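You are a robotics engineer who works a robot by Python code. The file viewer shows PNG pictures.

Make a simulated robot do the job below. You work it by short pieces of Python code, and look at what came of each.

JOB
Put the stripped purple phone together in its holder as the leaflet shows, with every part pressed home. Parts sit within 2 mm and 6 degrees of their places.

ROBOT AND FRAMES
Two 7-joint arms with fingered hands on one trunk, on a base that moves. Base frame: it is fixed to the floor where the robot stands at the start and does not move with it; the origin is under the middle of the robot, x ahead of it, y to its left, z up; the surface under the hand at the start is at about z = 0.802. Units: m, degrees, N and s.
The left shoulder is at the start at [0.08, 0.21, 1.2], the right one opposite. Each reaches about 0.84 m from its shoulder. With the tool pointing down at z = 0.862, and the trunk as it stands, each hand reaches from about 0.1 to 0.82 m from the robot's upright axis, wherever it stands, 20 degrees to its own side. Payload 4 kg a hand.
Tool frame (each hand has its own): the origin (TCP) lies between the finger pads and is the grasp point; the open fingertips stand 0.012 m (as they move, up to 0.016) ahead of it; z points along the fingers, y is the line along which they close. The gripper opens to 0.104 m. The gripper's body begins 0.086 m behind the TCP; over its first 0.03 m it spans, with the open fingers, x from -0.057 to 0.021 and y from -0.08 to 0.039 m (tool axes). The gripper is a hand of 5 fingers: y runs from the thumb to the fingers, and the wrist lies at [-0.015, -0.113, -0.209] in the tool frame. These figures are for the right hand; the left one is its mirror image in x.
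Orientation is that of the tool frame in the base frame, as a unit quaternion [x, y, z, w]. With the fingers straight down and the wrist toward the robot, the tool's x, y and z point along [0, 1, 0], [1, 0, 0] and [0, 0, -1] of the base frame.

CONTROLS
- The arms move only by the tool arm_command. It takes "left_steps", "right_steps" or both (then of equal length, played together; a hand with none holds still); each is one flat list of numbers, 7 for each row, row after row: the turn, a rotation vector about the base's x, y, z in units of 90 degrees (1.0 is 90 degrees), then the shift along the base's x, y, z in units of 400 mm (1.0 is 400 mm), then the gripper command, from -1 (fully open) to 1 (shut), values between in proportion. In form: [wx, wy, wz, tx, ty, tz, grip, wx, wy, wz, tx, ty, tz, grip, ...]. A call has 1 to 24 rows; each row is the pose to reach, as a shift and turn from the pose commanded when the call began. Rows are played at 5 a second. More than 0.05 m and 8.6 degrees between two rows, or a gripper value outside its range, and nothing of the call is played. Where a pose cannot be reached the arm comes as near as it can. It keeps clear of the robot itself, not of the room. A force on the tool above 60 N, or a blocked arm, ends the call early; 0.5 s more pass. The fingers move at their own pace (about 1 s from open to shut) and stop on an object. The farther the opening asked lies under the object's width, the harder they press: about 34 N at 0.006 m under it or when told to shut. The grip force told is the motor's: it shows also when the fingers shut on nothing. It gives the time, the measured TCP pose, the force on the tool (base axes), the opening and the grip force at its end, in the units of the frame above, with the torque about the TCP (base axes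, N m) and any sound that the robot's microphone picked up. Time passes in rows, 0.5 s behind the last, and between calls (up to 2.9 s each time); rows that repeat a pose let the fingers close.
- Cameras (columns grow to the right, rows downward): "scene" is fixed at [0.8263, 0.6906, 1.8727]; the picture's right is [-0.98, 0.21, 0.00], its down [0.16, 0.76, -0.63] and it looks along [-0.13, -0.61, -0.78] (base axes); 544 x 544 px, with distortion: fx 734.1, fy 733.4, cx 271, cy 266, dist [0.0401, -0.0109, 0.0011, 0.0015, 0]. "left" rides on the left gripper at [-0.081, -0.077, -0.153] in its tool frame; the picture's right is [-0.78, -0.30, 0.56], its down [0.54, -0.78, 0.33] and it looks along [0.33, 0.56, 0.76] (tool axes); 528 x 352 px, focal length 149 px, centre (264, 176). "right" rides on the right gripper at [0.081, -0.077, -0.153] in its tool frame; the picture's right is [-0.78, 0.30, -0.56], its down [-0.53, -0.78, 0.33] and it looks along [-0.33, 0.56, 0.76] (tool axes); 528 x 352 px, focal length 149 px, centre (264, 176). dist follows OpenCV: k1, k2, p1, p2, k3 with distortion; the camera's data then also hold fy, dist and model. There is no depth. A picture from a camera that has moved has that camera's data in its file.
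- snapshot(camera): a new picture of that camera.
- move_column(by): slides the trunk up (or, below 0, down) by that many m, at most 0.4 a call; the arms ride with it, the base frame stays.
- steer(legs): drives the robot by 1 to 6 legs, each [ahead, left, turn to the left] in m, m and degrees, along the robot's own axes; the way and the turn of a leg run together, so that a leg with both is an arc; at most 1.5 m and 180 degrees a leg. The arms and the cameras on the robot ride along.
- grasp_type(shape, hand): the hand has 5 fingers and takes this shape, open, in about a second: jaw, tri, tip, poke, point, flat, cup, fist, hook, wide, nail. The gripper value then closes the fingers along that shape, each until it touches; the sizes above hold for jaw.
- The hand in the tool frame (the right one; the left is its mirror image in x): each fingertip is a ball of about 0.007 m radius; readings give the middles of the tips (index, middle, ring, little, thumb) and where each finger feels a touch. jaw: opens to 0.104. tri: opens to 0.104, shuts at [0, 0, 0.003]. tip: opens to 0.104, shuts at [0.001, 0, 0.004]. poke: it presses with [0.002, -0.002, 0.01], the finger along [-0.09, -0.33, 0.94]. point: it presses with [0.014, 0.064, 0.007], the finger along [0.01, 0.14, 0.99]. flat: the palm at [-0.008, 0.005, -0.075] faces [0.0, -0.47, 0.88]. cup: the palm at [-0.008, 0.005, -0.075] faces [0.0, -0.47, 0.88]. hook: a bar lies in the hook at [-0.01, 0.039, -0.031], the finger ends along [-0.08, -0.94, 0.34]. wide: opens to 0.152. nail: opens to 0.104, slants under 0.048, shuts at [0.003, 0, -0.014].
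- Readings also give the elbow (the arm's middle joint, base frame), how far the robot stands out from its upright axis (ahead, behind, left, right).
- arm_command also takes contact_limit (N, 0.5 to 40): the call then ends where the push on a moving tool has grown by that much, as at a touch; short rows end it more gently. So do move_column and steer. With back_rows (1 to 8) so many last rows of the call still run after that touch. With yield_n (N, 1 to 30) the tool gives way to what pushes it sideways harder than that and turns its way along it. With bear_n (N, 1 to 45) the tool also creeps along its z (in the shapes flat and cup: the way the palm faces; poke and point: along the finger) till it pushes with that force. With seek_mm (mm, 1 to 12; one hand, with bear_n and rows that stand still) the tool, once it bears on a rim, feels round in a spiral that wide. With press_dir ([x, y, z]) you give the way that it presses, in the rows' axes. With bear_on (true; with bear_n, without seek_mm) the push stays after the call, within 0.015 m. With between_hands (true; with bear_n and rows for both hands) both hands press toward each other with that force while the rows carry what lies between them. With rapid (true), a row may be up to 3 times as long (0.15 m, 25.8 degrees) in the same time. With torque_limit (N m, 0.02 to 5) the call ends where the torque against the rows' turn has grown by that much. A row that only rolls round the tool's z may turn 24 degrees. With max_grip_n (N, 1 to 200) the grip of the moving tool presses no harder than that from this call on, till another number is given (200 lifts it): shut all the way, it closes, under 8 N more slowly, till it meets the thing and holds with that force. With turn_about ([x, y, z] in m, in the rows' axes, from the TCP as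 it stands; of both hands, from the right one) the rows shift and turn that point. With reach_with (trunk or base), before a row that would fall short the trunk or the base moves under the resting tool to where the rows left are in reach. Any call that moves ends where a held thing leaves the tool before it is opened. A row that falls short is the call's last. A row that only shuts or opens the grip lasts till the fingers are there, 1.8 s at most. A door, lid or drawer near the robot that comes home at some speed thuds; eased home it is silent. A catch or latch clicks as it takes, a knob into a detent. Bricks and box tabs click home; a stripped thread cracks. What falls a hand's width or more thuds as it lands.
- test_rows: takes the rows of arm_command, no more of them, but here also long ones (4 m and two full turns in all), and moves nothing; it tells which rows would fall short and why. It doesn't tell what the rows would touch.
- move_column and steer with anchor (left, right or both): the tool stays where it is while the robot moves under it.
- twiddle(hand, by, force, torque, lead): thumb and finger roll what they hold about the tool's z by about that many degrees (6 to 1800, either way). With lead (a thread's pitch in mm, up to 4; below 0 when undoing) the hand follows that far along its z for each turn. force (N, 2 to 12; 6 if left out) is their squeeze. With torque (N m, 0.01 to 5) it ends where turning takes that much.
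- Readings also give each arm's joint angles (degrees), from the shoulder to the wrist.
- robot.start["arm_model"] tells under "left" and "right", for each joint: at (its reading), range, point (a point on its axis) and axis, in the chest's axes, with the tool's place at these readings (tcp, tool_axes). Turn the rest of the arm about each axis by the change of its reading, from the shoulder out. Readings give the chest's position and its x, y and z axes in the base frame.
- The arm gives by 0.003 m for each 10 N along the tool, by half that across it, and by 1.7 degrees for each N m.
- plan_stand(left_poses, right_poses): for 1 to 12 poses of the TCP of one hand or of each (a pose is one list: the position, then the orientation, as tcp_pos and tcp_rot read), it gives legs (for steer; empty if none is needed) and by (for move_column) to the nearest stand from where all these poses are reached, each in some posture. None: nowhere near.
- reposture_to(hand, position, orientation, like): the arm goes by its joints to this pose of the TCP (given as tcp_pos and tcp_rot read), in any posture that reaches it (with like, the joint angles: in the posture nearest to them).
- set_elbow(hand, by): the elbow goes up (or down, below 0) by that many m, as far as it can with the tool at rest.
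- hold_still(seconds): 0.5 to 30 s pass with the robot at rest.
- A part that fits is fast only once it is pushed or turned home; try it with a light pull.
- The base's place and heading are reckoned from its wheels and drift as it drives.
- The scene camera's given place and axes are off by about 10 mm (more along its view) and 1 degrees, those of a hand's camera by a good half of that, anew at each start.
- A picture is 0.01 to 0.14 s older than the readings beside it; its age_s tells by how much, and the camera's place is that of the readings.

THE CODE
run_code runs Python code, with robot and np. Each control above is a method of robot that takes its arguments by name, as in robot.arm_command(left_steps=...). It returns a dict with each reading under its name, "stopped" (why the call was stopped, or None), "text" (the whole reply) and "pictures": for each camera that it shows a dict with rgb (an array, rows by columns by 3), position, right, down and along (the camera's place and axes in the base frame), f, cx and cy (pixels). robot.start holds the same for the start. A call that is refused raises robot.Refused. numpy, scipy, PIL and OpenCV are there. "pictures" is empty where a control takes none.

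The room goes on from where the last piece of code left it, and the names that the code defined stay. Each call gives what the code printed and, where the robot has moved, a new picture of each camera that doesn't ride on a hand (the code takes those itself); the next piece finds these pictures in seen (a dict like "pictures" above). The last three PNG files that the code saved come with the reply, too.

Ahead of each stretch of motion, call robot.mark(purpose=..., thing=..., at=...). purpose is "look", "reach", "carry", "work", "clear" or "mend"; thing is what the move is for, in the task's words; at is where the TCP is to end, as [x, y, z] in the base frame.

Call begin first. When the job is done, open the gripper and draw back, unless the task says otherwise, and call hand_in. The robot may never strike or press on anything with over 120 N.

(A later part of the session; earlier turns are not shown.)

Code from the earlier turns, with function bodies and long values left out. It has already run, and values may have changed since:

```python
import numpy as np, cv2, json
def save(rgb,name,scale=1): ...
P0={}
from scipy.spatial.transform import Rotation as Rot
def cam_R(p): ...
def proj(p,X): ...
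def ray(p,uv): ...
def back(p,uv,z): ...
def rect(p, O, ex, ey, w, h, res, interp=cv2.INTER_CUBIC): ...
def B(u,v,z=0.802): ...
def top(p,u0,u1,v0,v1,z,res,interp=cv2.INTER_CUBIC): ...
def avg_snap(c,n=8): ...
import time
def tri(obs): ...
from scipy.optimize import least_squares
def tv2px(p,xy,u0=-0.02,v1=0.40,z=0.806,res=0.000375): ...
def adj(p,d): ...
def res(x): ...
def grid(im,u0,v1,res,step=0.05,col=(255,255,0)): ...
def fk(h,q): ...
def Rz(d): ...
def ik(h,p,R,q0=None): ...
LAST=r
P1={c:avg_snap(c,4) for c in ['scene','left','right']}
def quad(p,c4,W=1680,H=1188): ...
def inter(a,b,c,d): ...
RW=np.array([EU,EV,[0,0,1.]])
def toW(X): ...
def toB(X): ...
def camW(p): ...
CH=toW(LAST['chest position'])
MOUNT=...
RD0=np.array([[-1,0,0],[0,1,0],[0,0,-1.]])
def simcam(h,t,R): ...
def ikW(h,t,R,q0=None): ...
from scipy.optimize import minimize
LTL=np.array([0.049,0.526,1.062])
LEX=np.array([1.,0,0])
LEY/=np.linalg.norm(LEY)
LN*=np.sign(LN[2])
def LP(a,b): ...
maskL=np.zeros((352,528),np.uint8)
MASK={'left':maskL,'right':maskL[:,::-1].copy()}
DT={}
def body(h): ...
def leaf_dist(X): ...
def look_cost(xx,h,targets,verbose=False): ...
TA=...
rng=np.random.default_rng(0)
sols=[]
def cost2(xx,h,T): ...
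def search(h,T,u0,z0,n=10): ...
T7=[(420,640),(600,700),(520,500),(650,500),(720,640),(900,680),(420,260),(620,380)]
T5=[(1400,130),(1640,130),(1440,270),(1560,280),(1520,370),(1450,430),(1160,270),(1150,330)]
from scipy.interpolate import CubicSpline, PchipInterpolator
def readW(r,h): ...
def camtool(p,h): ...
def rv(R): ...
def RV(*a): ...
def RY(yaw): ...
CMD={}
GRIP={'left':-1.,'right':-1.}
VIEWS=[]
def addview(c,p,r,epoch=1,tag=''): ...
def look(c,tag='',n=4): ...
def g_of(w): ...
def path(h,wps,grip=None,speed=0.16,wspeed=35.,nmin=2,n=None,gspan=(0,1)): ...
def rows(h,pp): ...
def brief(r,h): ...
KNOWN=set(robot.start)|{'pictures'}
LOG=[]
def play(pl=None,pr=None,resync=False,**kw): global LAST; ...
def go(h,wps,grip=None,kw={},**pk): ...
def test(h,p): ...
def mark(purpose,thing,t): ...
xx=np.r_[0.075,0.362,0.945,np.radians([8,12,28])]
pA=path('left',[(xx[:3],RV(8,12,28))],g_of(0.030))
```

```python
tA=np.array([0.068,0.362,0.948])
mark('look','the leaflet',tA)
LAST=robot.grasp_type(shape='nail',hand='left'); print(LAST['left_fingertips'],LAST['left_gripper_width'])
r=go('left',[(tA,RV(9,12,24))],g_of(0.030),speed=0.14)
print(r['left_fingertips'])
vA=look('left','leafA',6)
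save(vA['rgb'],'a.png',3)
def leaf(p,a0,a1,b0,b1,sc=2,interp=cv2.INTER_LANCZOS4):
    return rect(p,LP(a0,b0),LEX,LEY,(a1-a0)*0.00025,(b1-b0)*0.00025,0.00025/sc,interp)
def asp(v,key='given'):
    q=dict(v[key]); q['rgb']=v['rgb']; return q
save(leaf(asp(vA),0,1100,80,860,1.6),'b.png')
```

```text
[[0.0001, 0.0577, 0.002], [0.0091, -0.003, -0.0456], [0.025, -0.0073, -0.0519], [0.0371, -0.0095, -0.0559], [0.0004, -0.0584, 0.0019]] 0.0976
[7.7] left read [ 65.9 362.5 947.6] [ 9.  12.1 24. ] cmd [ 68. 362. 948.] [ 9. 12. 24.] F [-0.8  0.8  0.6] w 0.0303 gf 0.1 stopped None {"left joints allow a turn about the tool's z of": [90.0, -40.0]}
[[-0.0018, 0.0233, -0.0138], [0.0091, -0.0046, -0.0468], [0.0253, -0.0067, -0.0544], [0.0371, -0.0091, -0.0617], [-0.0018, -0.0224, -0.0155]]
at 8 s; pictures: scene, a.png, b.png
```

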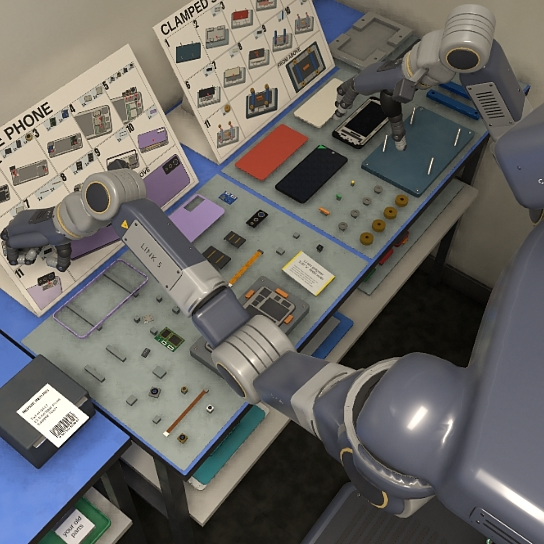

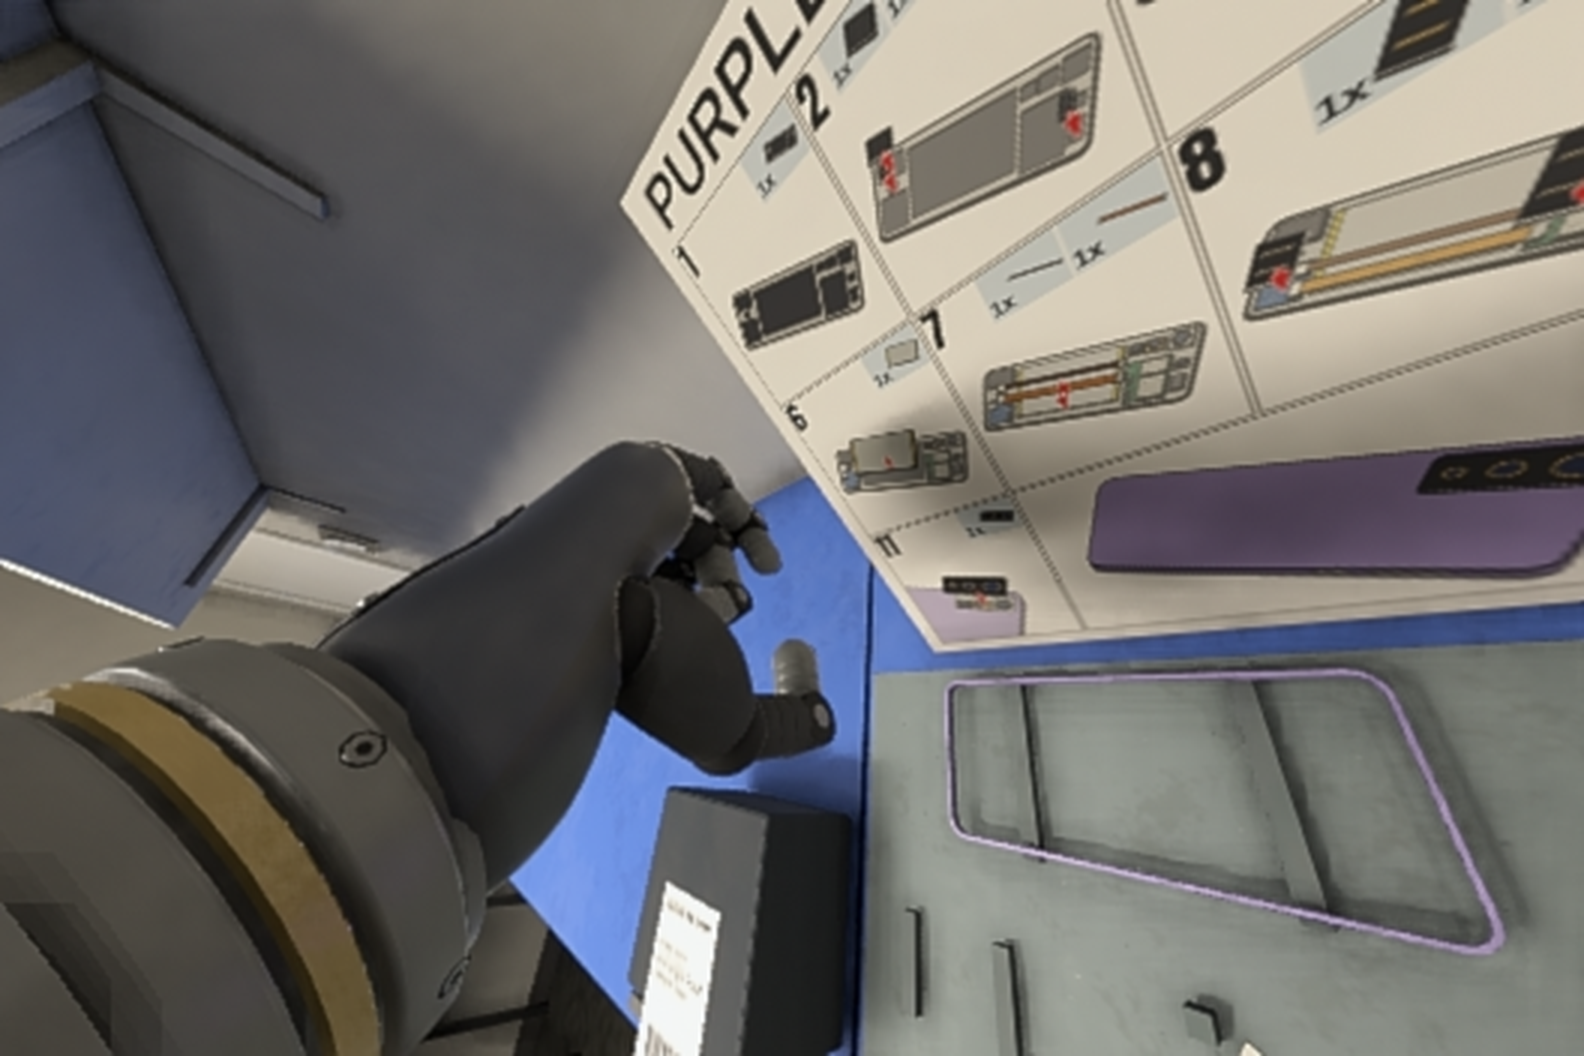

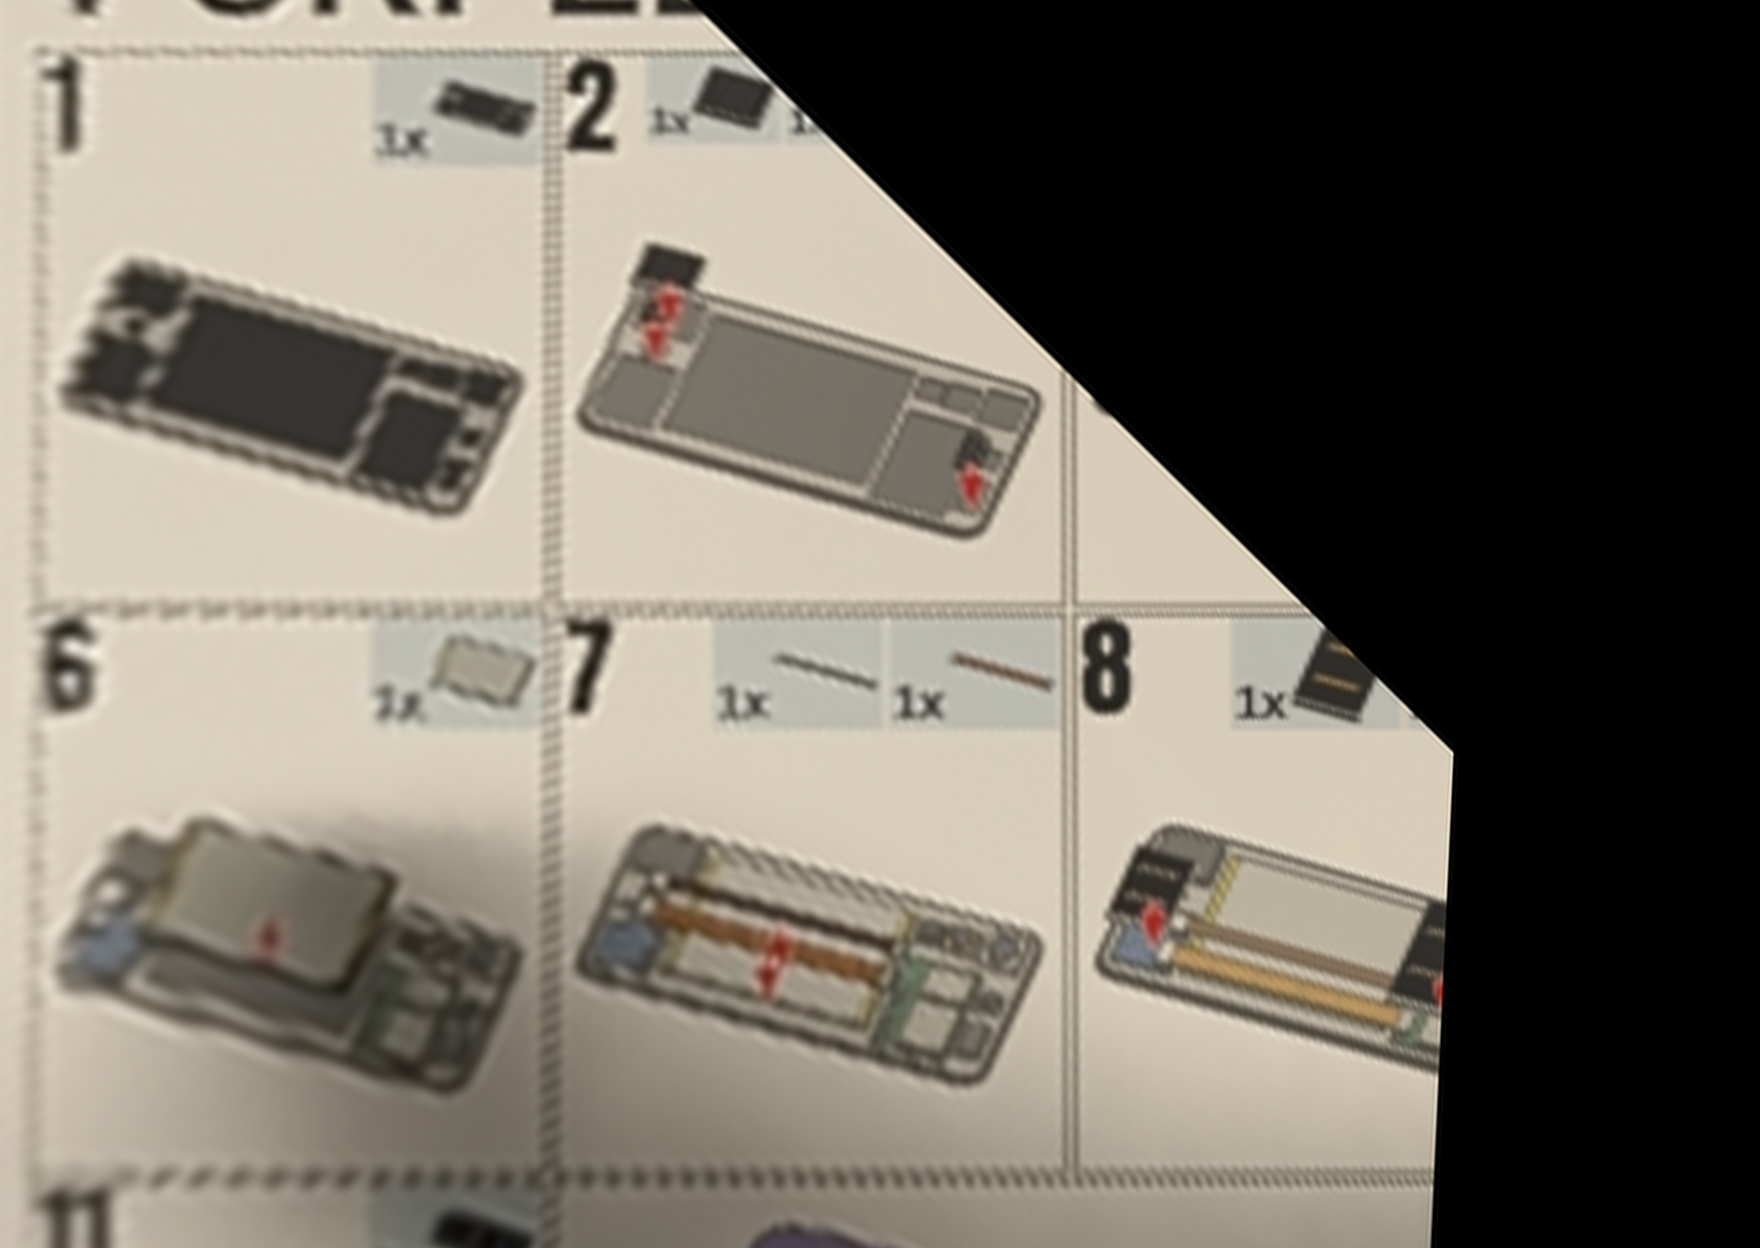

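```python
save(np.vstack([leaf(asp(vA),340,920,570,780,3),leaf(asp(vA),340,920,220,430,3)]),'a.png')
def zoom(p,X,hw=40,sc=10,marks=()):
    c=proj(p,X)[0]; x0=int(c[0])-hw; y0=int(c[1])-hw
    M=np.array([[sc,0,-x0*sc+(sc-1)/2],[0,sc,-y0*sc+(sc-1)/2]],float)
    im=cv2.warpAffine(p['rgb'],M,(2*hw*sc,2*hw*sc),flags=cv2.INTER_LANCZOS4)
    for Xm,rad in marks:
        u=proj(p,Xm)[0]; q=M@np.r_[u,1]; d=(Xm-p['position'])@p['along']
        cv2.circle(im,(int(q[0]),int(q[1])),max(2,int(rad/d*p['f']*sc)),(255,0,0),1)
    return im
t,R=camtool(vA['given'],'left')
tips=t+vA['tips']@R.T
im=zoom(asp(vA),(tips[0]+tips[4])/2,45,14,[(tips[0],.007),(tips[4],.007),(tips[0],0),(tips[4],0)])
im=(255*(im/255.)**0.6).astype(np.uint8)
save(im,'b.png')
```

```text
at 8 s; pictures: a.png, b.png
```

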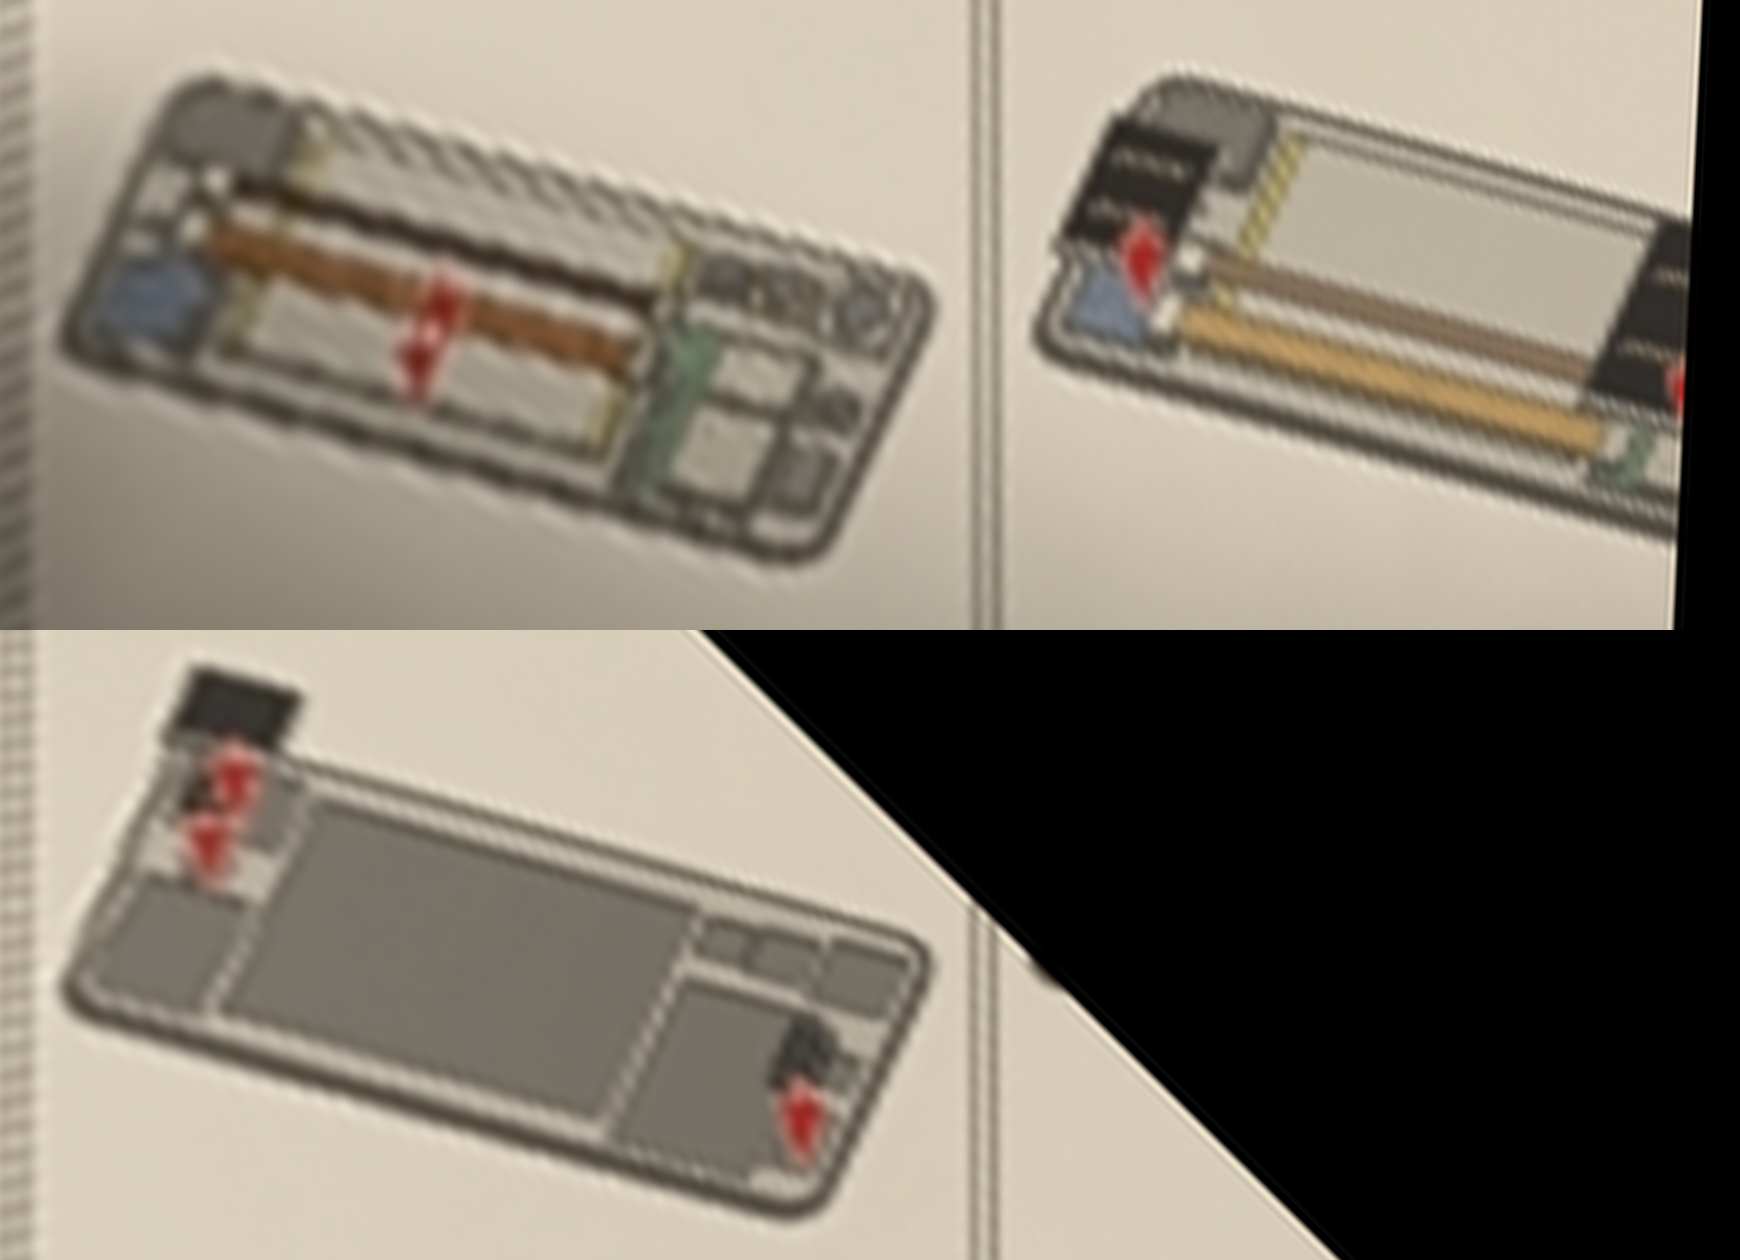

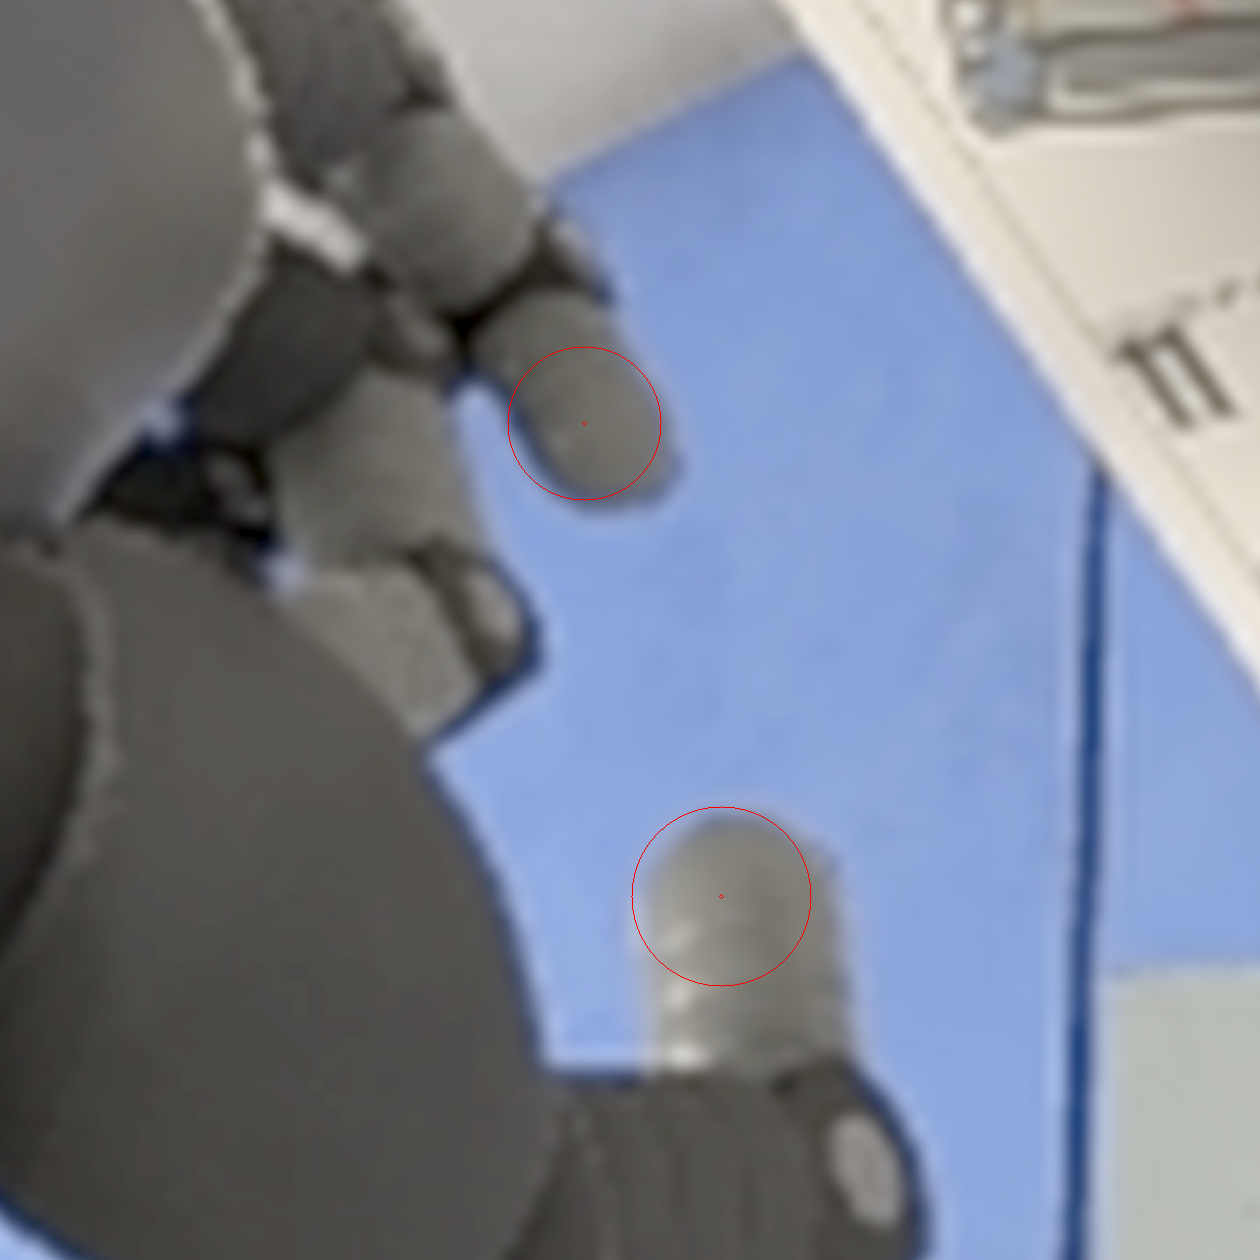

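```python
def obs_cost(xx,h,X,ulim,verbose=False):
    t=xx[:3]; R=Rot.from_rotvec(xx[3:]).as_matrix()@RD0; c=simcam(h,t,R)
    u=proj(c,X); J=np.stack([proj(c,X+0.001*e)-u for e in np.eye(3)],2)
    sv=np.linalg.svd(J,compute_uv=False)[:,1]
    uc=np.clip(u,[0,0],[527,351]); mg=DT[h][uc[:,1].astype(int),uc[:,0].astype(int)]-np.linalg.norm(u-uc,axis=1)
    b,rad=body(h); Xb=t+b@R.T; s=1 if h=='right' else -1
    cl=np.minimum(np.minimum(leaf_dist(Xb)-rad-0.02,Xb[:,2]-rad-0.845),s*(Xb[:,0]-ulim)-rad)
    if verbose: print('cam',c['position'].round(3),'px/mm',sv.round(2),'margin',mg.round(0),'clear',cl.round(3))
    return -np.mean(np.log(sv+1e-3))+0.05*np.sum(np.maximum(0,12-mg))+100*np.sum(np.maximum(0,-cl))+0.15*np.sum(xx[3:]**2)
XT=np.array([[0.24,0.214,0.805],[0.19,0.10,0.825],[0.19,0.05,0.825],[0.33,0.10,0.825],[0.33,0.05,0.825],[0.155,0.173,0.805],[0.355,0.03,0.82]])
sols=[]
for k in range(12):
    x0=np.r_[0.5+0.03*rng.normal(),0.13+0.05*rng.normal(),0.88,0.4*rng.normal(),0.4*rng.normal(),0.7+0.4*rng.normal()]
    for it in range(2):
        s_=minimize(obs_cost,x0,args=('right',XT,0.42),method='Nelder-Mead',options=dict(maxfev=800,initial_simplex=x0+np.vstack([np.zeros(6),np.diag([.03,.03,.03,.3,.3,.3])]))); x0=s_.x
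    sols.append((s_.fun,s_.x))
sols.sort(key=lambda a:a[0])
for f_,xx in sols[:6]:
    q,e,mg=ikW('right',xx[:3],Rot.from_rotvec(xx[3:]).as_matrix()@RD0)
    print(round(f_,3),xx[:3].round(3),np.degrees(xx[3:]).round(0),'ik',round(e,1),round(mg),q.round(0)); obs_cost(xx,'right',XT,0.42,True)
```

```text
0.187 [0.472 0.162 0.856] [ 5.  1. 32.] ik 0.0 48 [ 59.  36. -65.  92.  49. -67. -22.]
cam [0.449 0.042 1.001] px/mm [0.56 0.85 1.07 0.88 1.11 0.62 1.22] margin [ 83.  30.  12. 103.  81.  40.  63.] clear [0.004 0.    0.004 0.023 0.001 0.011 0.032 0.035 0.    0.068]
0.196 [0.471 0.179 0.857] [ 2.  1. 35.] ik 0.0 50 [ 55.  45. -68.  85.  57. -65. -22.]
cam [0.454 0.065 1.007] px/mm [0.56 0.84 1.04 0.89 1.12 0.61 1.23] margin [ 83.  29.  12. 113.  68.  40.  46.] clear [0.004 0.002 0.003 0.021 0.    0.006 0.035 0.034 0.004 0.07 ]
0.209 [0.478 0.167 0.861] [-1.  0. 32.] ik 0.0 49 [ 58.  49. -73.  88.  56. -66. -13.]
cam [0.449 0.062 1.017] px/mm [0.57 0.85 1.04 0.86 1.05 0.63 1.12] margin [ 75.  25.  12. 108.  80.  32.  65.] clear [ 0.007  0.008  0.003  0.022  0.     0.014  0.042  0.037 -0.     0.065]
0.22 [0.49  0.121 0.856] [ 4.  1. 24.] ik 0.0 39 [ 60.  21. -52. 102.  36. -76. -24.]
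cam [0.452 0.009 1.003] px/mm [0.55 0.84 1.05 0.81 0.99 0.62 1.06] margin [ 72.  24.  12. 100. 106.  30.  98.] clear [0.003 0.    0.003 0.021 0.    0.033 0.032 0.05  0.003 0.072]
0.223 [0.483 0.178 0.855] [ 4.  3. 35.] ik 0.0 49 [ 56.  42. -63.  84.  58. -66. -27.]
cam [0.471 0.062 1.005] px/mm [0.55 0.81 1.   0.88 1.1  0.59 1.21] margin [ 82.  29.  12. 118.  66.  41.  43.] clear [0.003 0.    0.002 0.02  0.    0.021 0.032 0.05  0.021 0.089]
0.223 [0.486 0.144 0.862] [ 7.  1. 29.] ik 0.0 43 [ 60.  26. -55.  98.  42. -72. -27.]
cam [0.457 0.021 1.003] px/mm [0.54 0.83 1.04 0.83 1.04 0.6  1.13] margin [ 80.  29.  12. 104.  91.  38.  76.] clear [0.01  0.005 0.012 0.031 0.009 0.027 0.037 0.048 0.008 0.077]
at 8 s; pictures: none, as the robot has not moved
```

```python
tS=np.array([0.240,0.214,0.850]); tR=np.array([0.482,0.160,0.866])
mark('reach','the loudspeaker',tS)
LAST=robot.grasp_type(shape='nail',hand='right')
pl=path('left',[(tS,RY(3))],g_of(0.030),n=10); pr=path('right',[(tR,RY(33))],g_of(0.042),n=10)
r=play(pl,pr)
print(r['left_fingertips'],r['right_fingertips'])
vl=look('left','spk_hover'); vr=look('right','ready'); vs=look('scene')
save(vl['rgb'],'a.png',3); save(vr['rgb'],'b.png',3)
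save(grid(top2:=rect(asp(vr),[0.13,0.15,0.824],[1,0,0],[0,-1,0],0.25,0.15,1/7000,cv2.INTER_LANCZOS4),0.13,0.15,1/7000,0.01),'c.png')
```

```text
[11.9] left read [237.7 214.4 851.8] [ 0.2 -0.1  3.2] cmd [240. 214. 850.] [-0. -0.  3.] F [-0.2  0.3 -0.3] w 0.0305 gf 0.1 stopped None {"left joints allow a turn about the tool's z of": [120.0, -90.0], "right joints allow a turn about the tool's z of": [110.0, -150.0]}
[11.9] right read [479.1 158.9 866.9] [-0.2  0.1 33. ] cmd [482. 160. 866.] [ 0.  0. 33.] F [-0.4 -0.8 -0.2] w 0.0424 gf 0.1 stopped None {"left joints allow a turn about the tool's z of": [120.0, -90.0], "right joints allow a turn about the tool's z of": [110.0, -150.0]}
[[-0.0018, 0.0233, -0.0138], [0.0091, -0.0046, -0.0468], [0.0253, -0.0067, -0.0544], [0.0371, -0.0091, -0.0617], [-0.0015, -0.0235, -0.0147]] [[0.002, 0.0281, -0.0134], [-0.0083, -0.0045, -0.0466], [-0.0248, -0.0069, -0.0546], [-0.0358, -0.009, -0.062], [0.0016, -0.0288, -0.0148]]
at 12 s; pictures: scene, a.png, b.png, c.png
```

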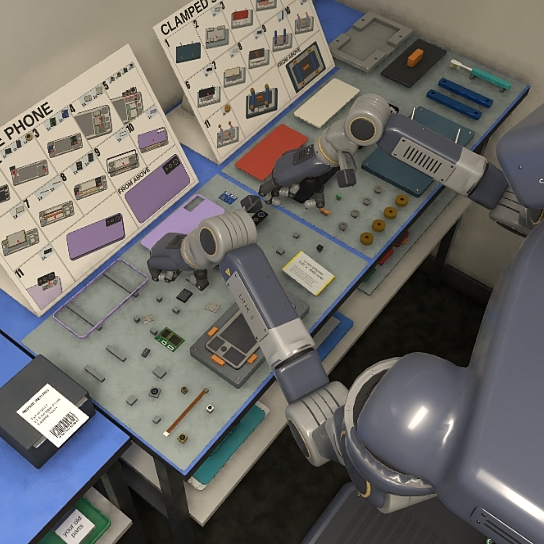

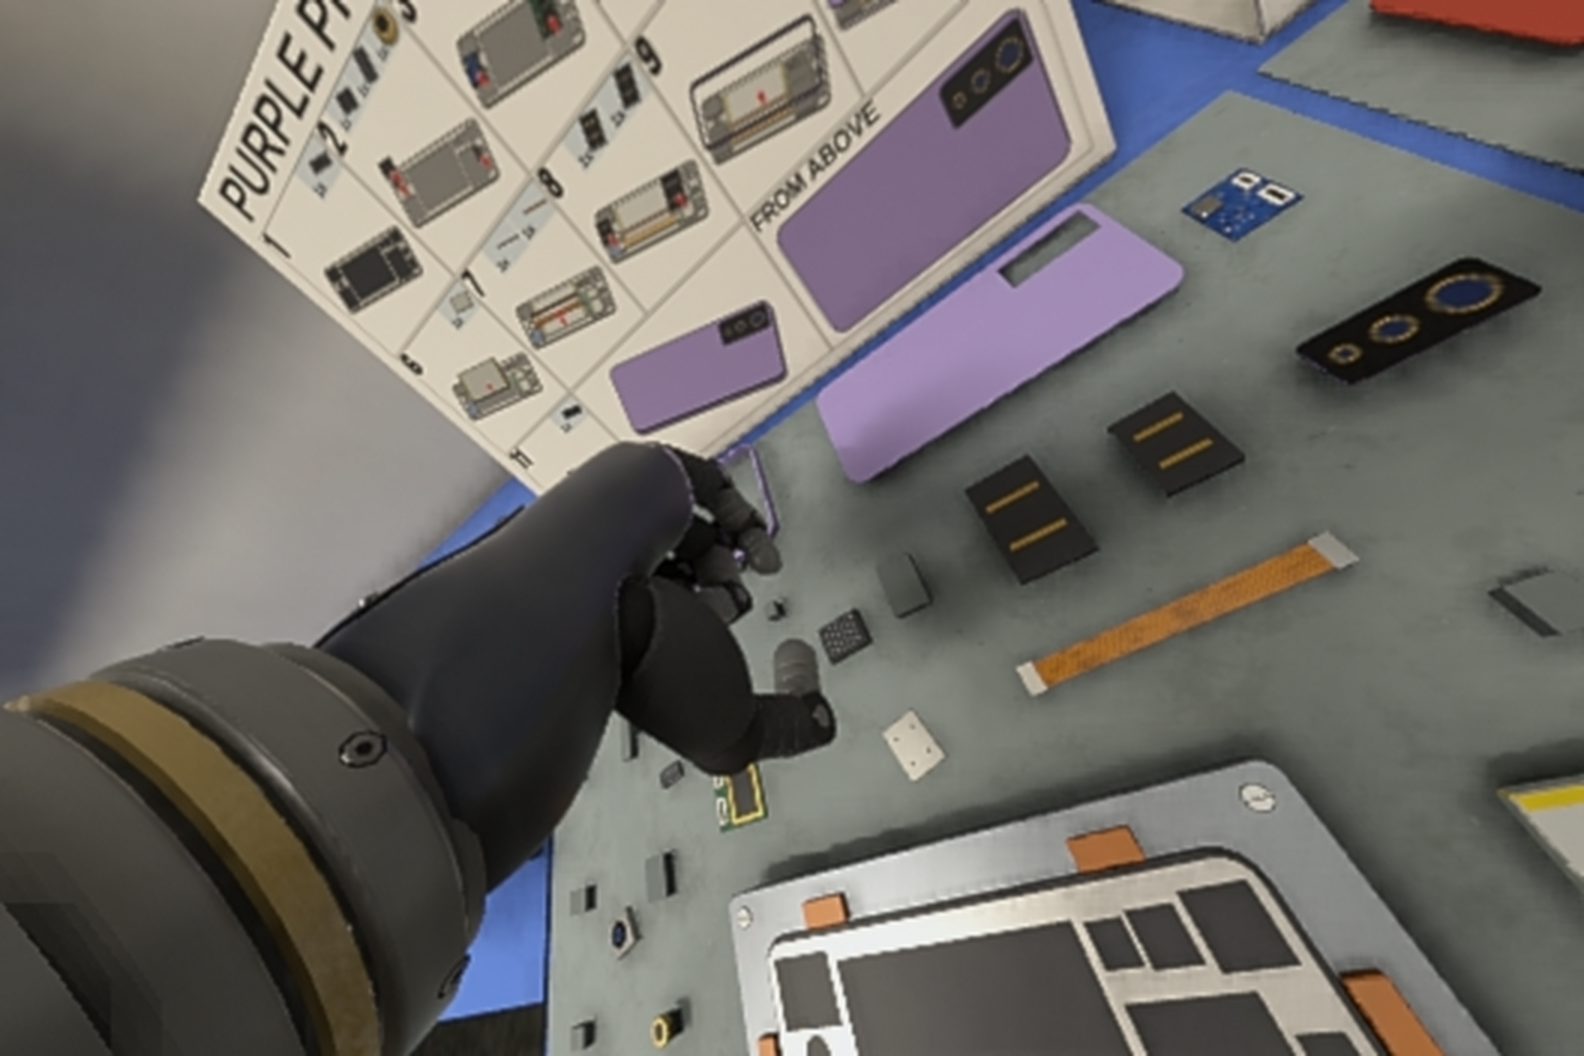

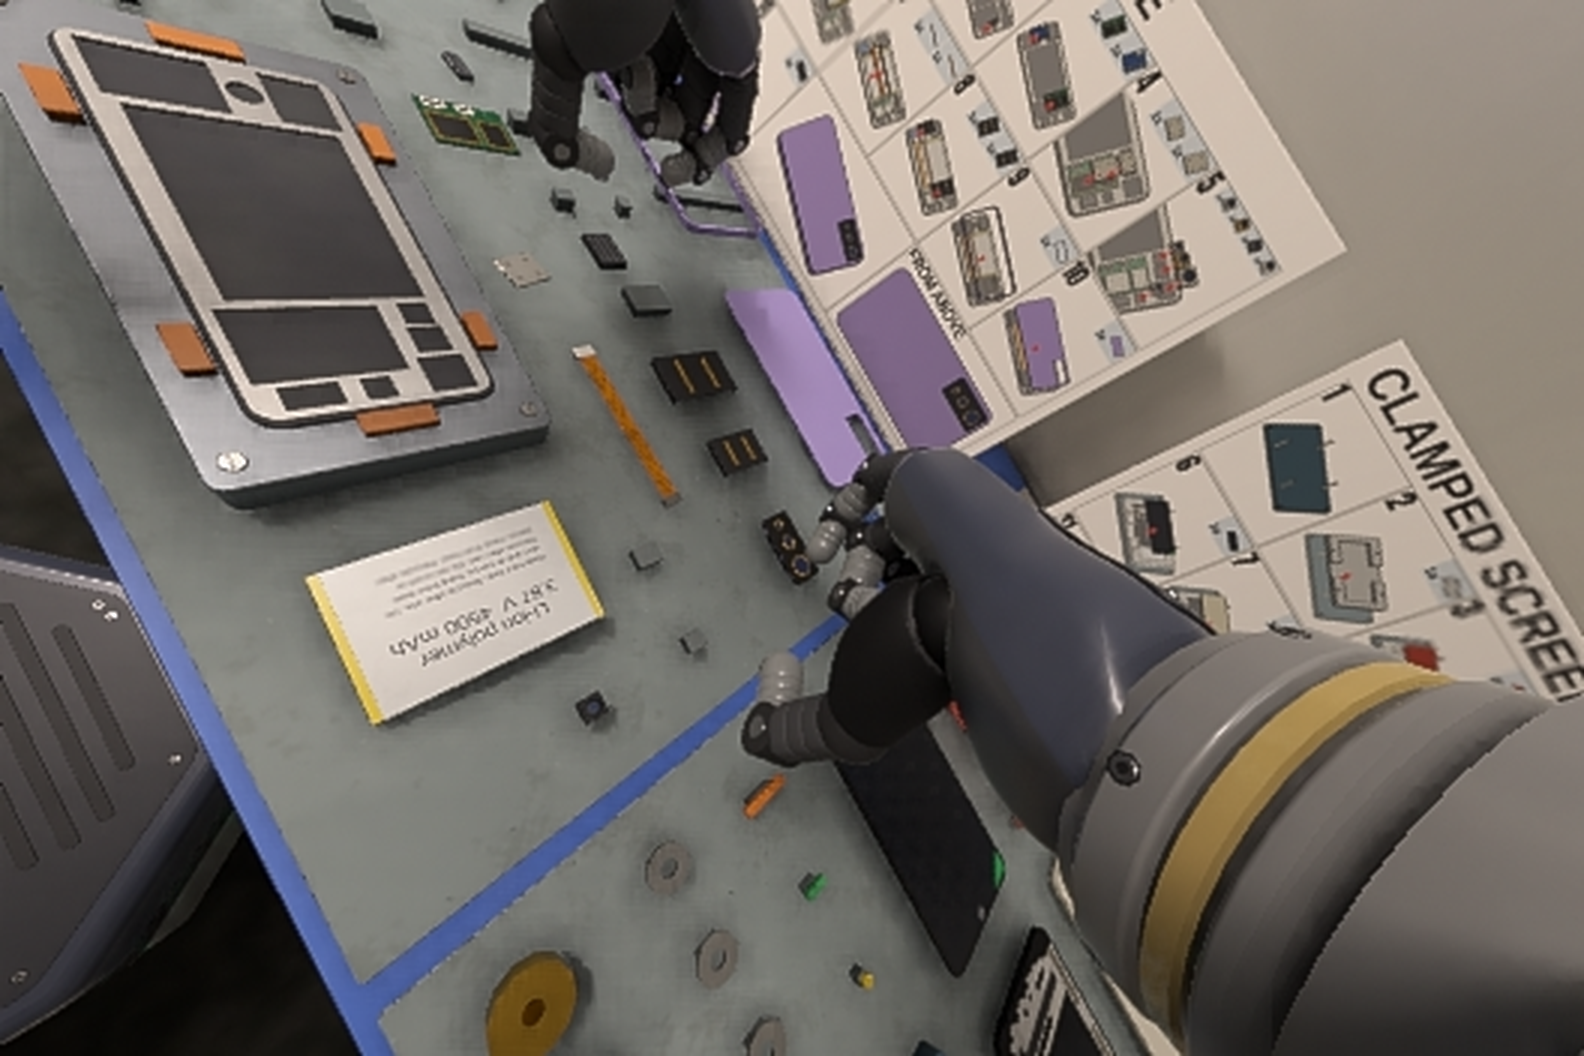

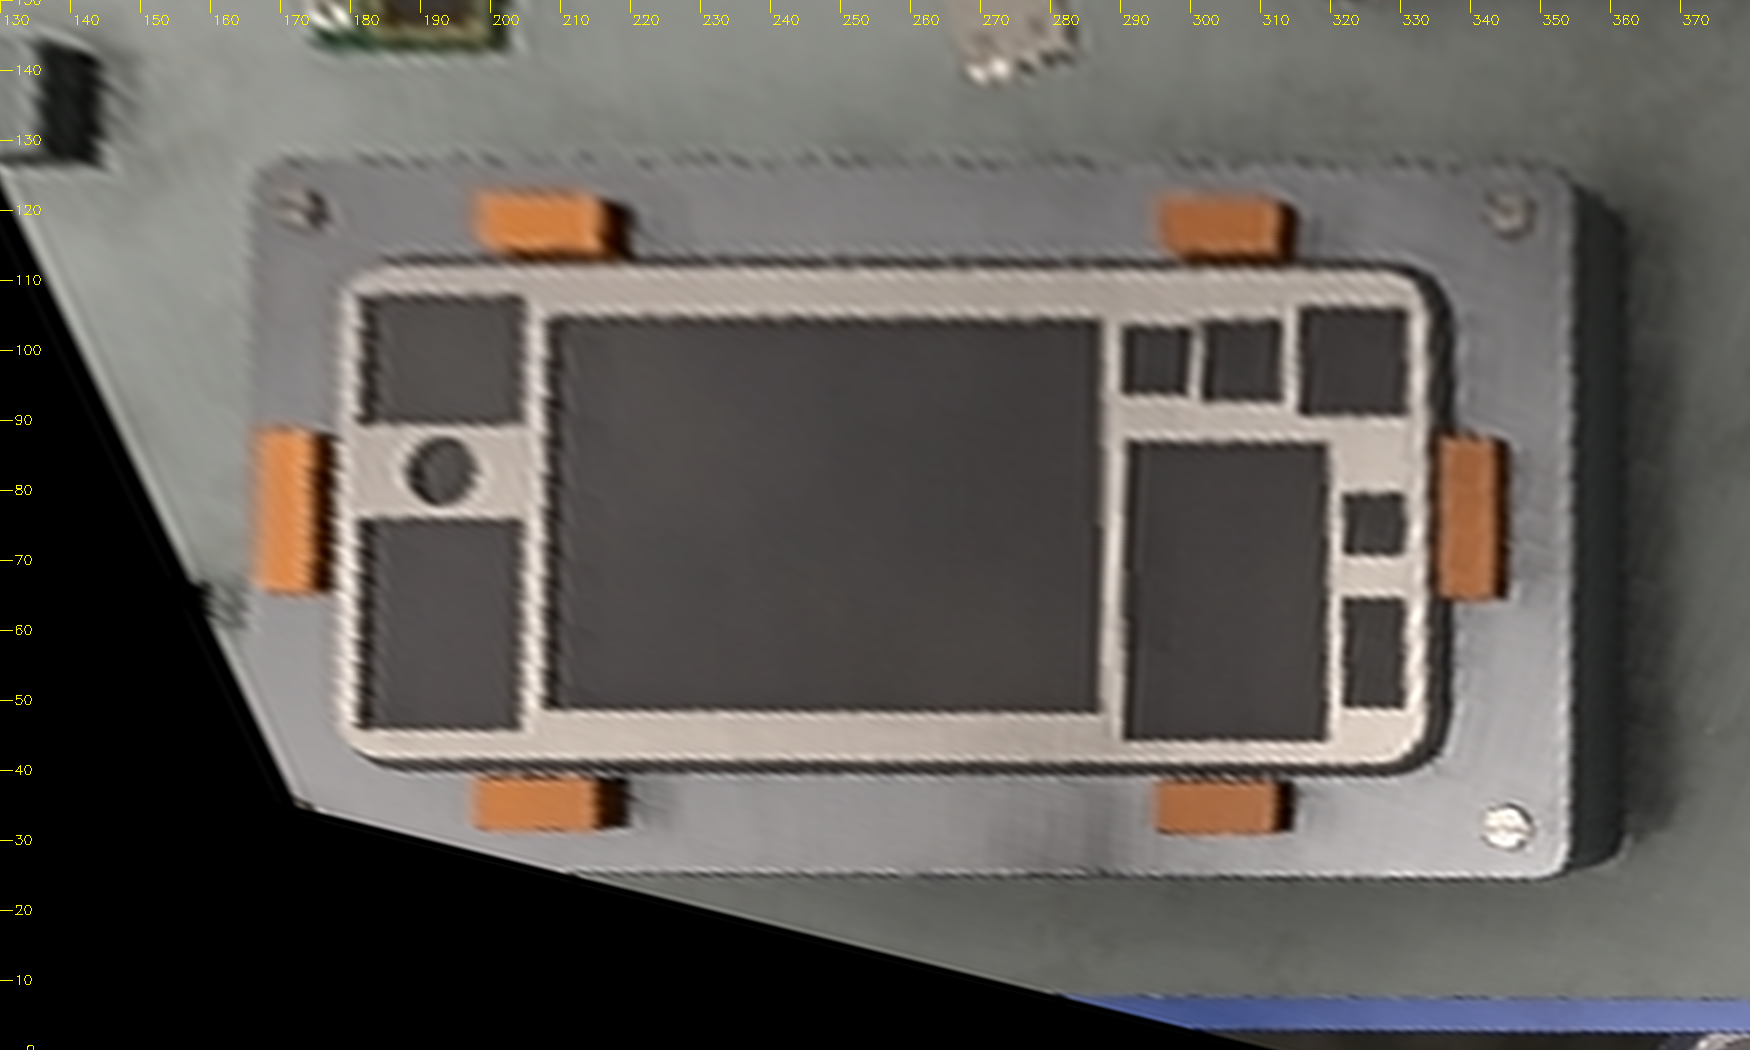

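```python
print([(v['id'],v['cam'],v['tag']) for v in VIEWS])
MP={7:dict(sTR=(1257,797),sTL=(744,917),matFR=(1232,91),lBR=(1116,150),lTL=(198,201),oflex=(1031,678),sh2=(913,745),lens=(1465,292),bTL=(1500,790)),
8:dict(sBR=(231,461),sTR=(529,407),sTL=(346,74),mot=(244,92),matNR=(361,988),lTR=(1348,251),oflex=(582,352),sh2=(521,270),bTL=(547,502),bTR=(606,614),lens=(802,566)),
4:dict(sTL=(1082,722),sTR=(1360,612),sBR=(1537,766),sBL=(1174,866),mot=(1156,768),matNL=(977,964),matFR=(1297,273),matFL=(821,572),lTL=(665,337),lBR=(1225,298),lBL=(848,543),oflex=(1228,585),sh2=(1161,628),bTL=(1459,595),lens=(1425,396)),
5:dict(sTL=(179,341),sBL=(9,429),sBR=(361,587),mot=(162,398),matFL=(257,82),matFR=(728,429),matNR=(558,722),lBL=(330,118),lBR=(707,402),lTR=(868,165),oflex=(450,435),sh2=(373,402),bTL=(498,531),bTR=(561,566),lens=(648,491)),
6:dict(lTL=(620,203),lBL=(935,652),matFL=(873,675)),
0:dict(sTL=(588,1044),sTR=(787,841),sBR=(910,918),sBL=(712,1134),mot=(672,1046),matFL=(63,1025),matFR=(655,522),matNL=(553,1415),lTR=(384,131),lBR=(597,547),lBL=(117,953),oflex=(688,852),sh2=(638,921),bTL=(846,807),bTR=(902,754),lens=(786,642))}
def toolmeas(v):
    t1,R1=v['read']; t2,R2=camtool(v['given'],v['cam'])
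    return (t1+t2)/2, Rot.from_matrix([R1,R2]).mean().as_matrix()
def mk(t,R,h,he,f=148.8):
    m,Rm=MOUNT[h]; Rc=Rm@Rot.from_rotvec(he[3:]).as_matrix().T@R.T
    return dict(position=t+R@(m+he[:3]),right=Rc[0],down=Rc[1],along=Rc[2],f=f,cx=263.5,cy=175.5)
def pert(t,R,d): return t+d[:3],Rot.from_rotvec(d[3:]).as_matrix()@R
pn=sorted({n for d in MP.values() for n in d}); hv=[4,5,6,7,8]
def unpack(x):
    HE={'left':x[0:6],'right':x[6:12]}; cs={0:adj(VIEWS[0]['given'],x[12:18])}
    for k,i in enumerate(hv):
        v=VIEWS[i]; cs[i]=mk(*pert(*toolmeas(v),x[18+6*k:24+6*k]),v['cam'],HE[v['cam']])
    return HE,cs,dict(zip(pn,x[48:].reshape(-1,3)))
def res(x):
    HE,cs,X=unpack(x); r=[]
    for i,d in MP.items():
        for n,uv in d.items(): r+=list((proj(cs[i],X[n])[0]-(np.array(uv)/3-.33))/0.4)
    r+=list(x[0:3]/.005)+list(x[3:6]/.01)+list(x[6:9]/.005)+list(x[9:12]/.01)+list(x[12:15]/.03)+list(x[15:18]/.05)
    for k in range(5): r+=list(x[18+6*k:21+6*k]/.0006)+list(x[21+6*k:24+6*k]/.0015)
    zs=[X[n][2] for n in pn if n.startswith('mat')]; r+=list((np.array(zs)-np.mean(zs))/0.0003)+[(np.mean(zs)-0.802)/0.003]
    zs=[X[n][2] for n in ('sTL','sTR','sBR','sBL')]; r+=list((np.array(zs)-np.mean(zs))/0.0003)
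    return np.array(r)
x0=np.r_[np.zeros(48),np.concatenate([tri([(VIEWS[i]['given'],np.array(d[n])/3) for i,d in MP.items() if n in d and (i or sum(n in e for e in MP.values())<3)]) for n in pn])]
sol=least_squares(res,x0,loss='soft_l1'); HE,cs,XP=unpack(sol.x)
print(np.sqrt(np.mean(sol.fun**2)))
for h in HE: print(h,(HE[h][:3]*1000).round(1),np.degrees(HE[h][3:]).round(2))
for n in pn: print(n,(XP[n]*1000).round(1))
for i in cs: VIEWS[i]['pose']=cs[i]
for i in (3,9): VIEWS[i]['pose']=cs[0]
def P(v): 
    if isinstance(v,int): v=VIEWS[v]
    q=dict(v['pose']); q['rgb']=v['rgb']; return q
def T(v,u0,u1,v0,v1,z,ppm=7,step=0.01,g=1.0):
    im=rect(P(v),[u0,v1,z],[1,0,0],[0,-1,0],u1-u0,v1-v0,0.001/ppm,cv2.INTER_LANCZOS4)
    if g!=1: im=(255*(im/255.)**g).astype(np.uint8)
    return grid(im,u0,v1,0.001/ppm,step)
zt=XP['mot'][2]
save(T(4,0.14,0.37,0.01,0.14,zt),'a.png'); save(T(8,0.14,0.37,0.01,0.14,zt),'b.png'); save(T(7,0.14,0.37,0.01,0.14,zt),'c.png')
```

```text
[(0, 'scene', 'start'), (1, 'left', 'start'), (2, 'right', 'start'), (3, 'scene', 'stand'), (4, 'left', 'stand'), (5, 'right', 'stand'), (6, 'left', 'leafA'), (7, 'left', 'spk_hover'), (8, 'right', 'ready'), (9, 'scene', '')]
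0.6545675808618526
left [0.2 0.6 0.6] [0.08 0.01 0.08]
right [-0.1 -3.1 -4.8] [ 0.07  0.12 -0.51]
bTL [385.4 108.6 814.1]
bTR [442.4 108.  812.4]
lBL [ 46.  377.3 804.2]
lBR [468.1 382.4 798.6]
lTL [  45.4  527.7 1062.8]
lTR [ 464.8  528.3 1061.7]
lens [470.3 221.9 810.9]
matFL [ -4.3 365.5 800.6]
matFR [508.  364.7 800.6]
matNL [ -3.4  -4.3 800.6]
matNR [510.1  -2.5 800.6]
mot [187.9  78.  824. ]
oflex [305.3 165.6 803.5]
sBL [161.7  26.1 820.8]
sBR [342.9  26.7 820.8]
sTL [161.5 117.7 820.8]
sTR [342.5 118.3 820.9]
sh2 [250.3 157.6 801.9]
at 12 s; pictures: a.png, b.png, c.png
```

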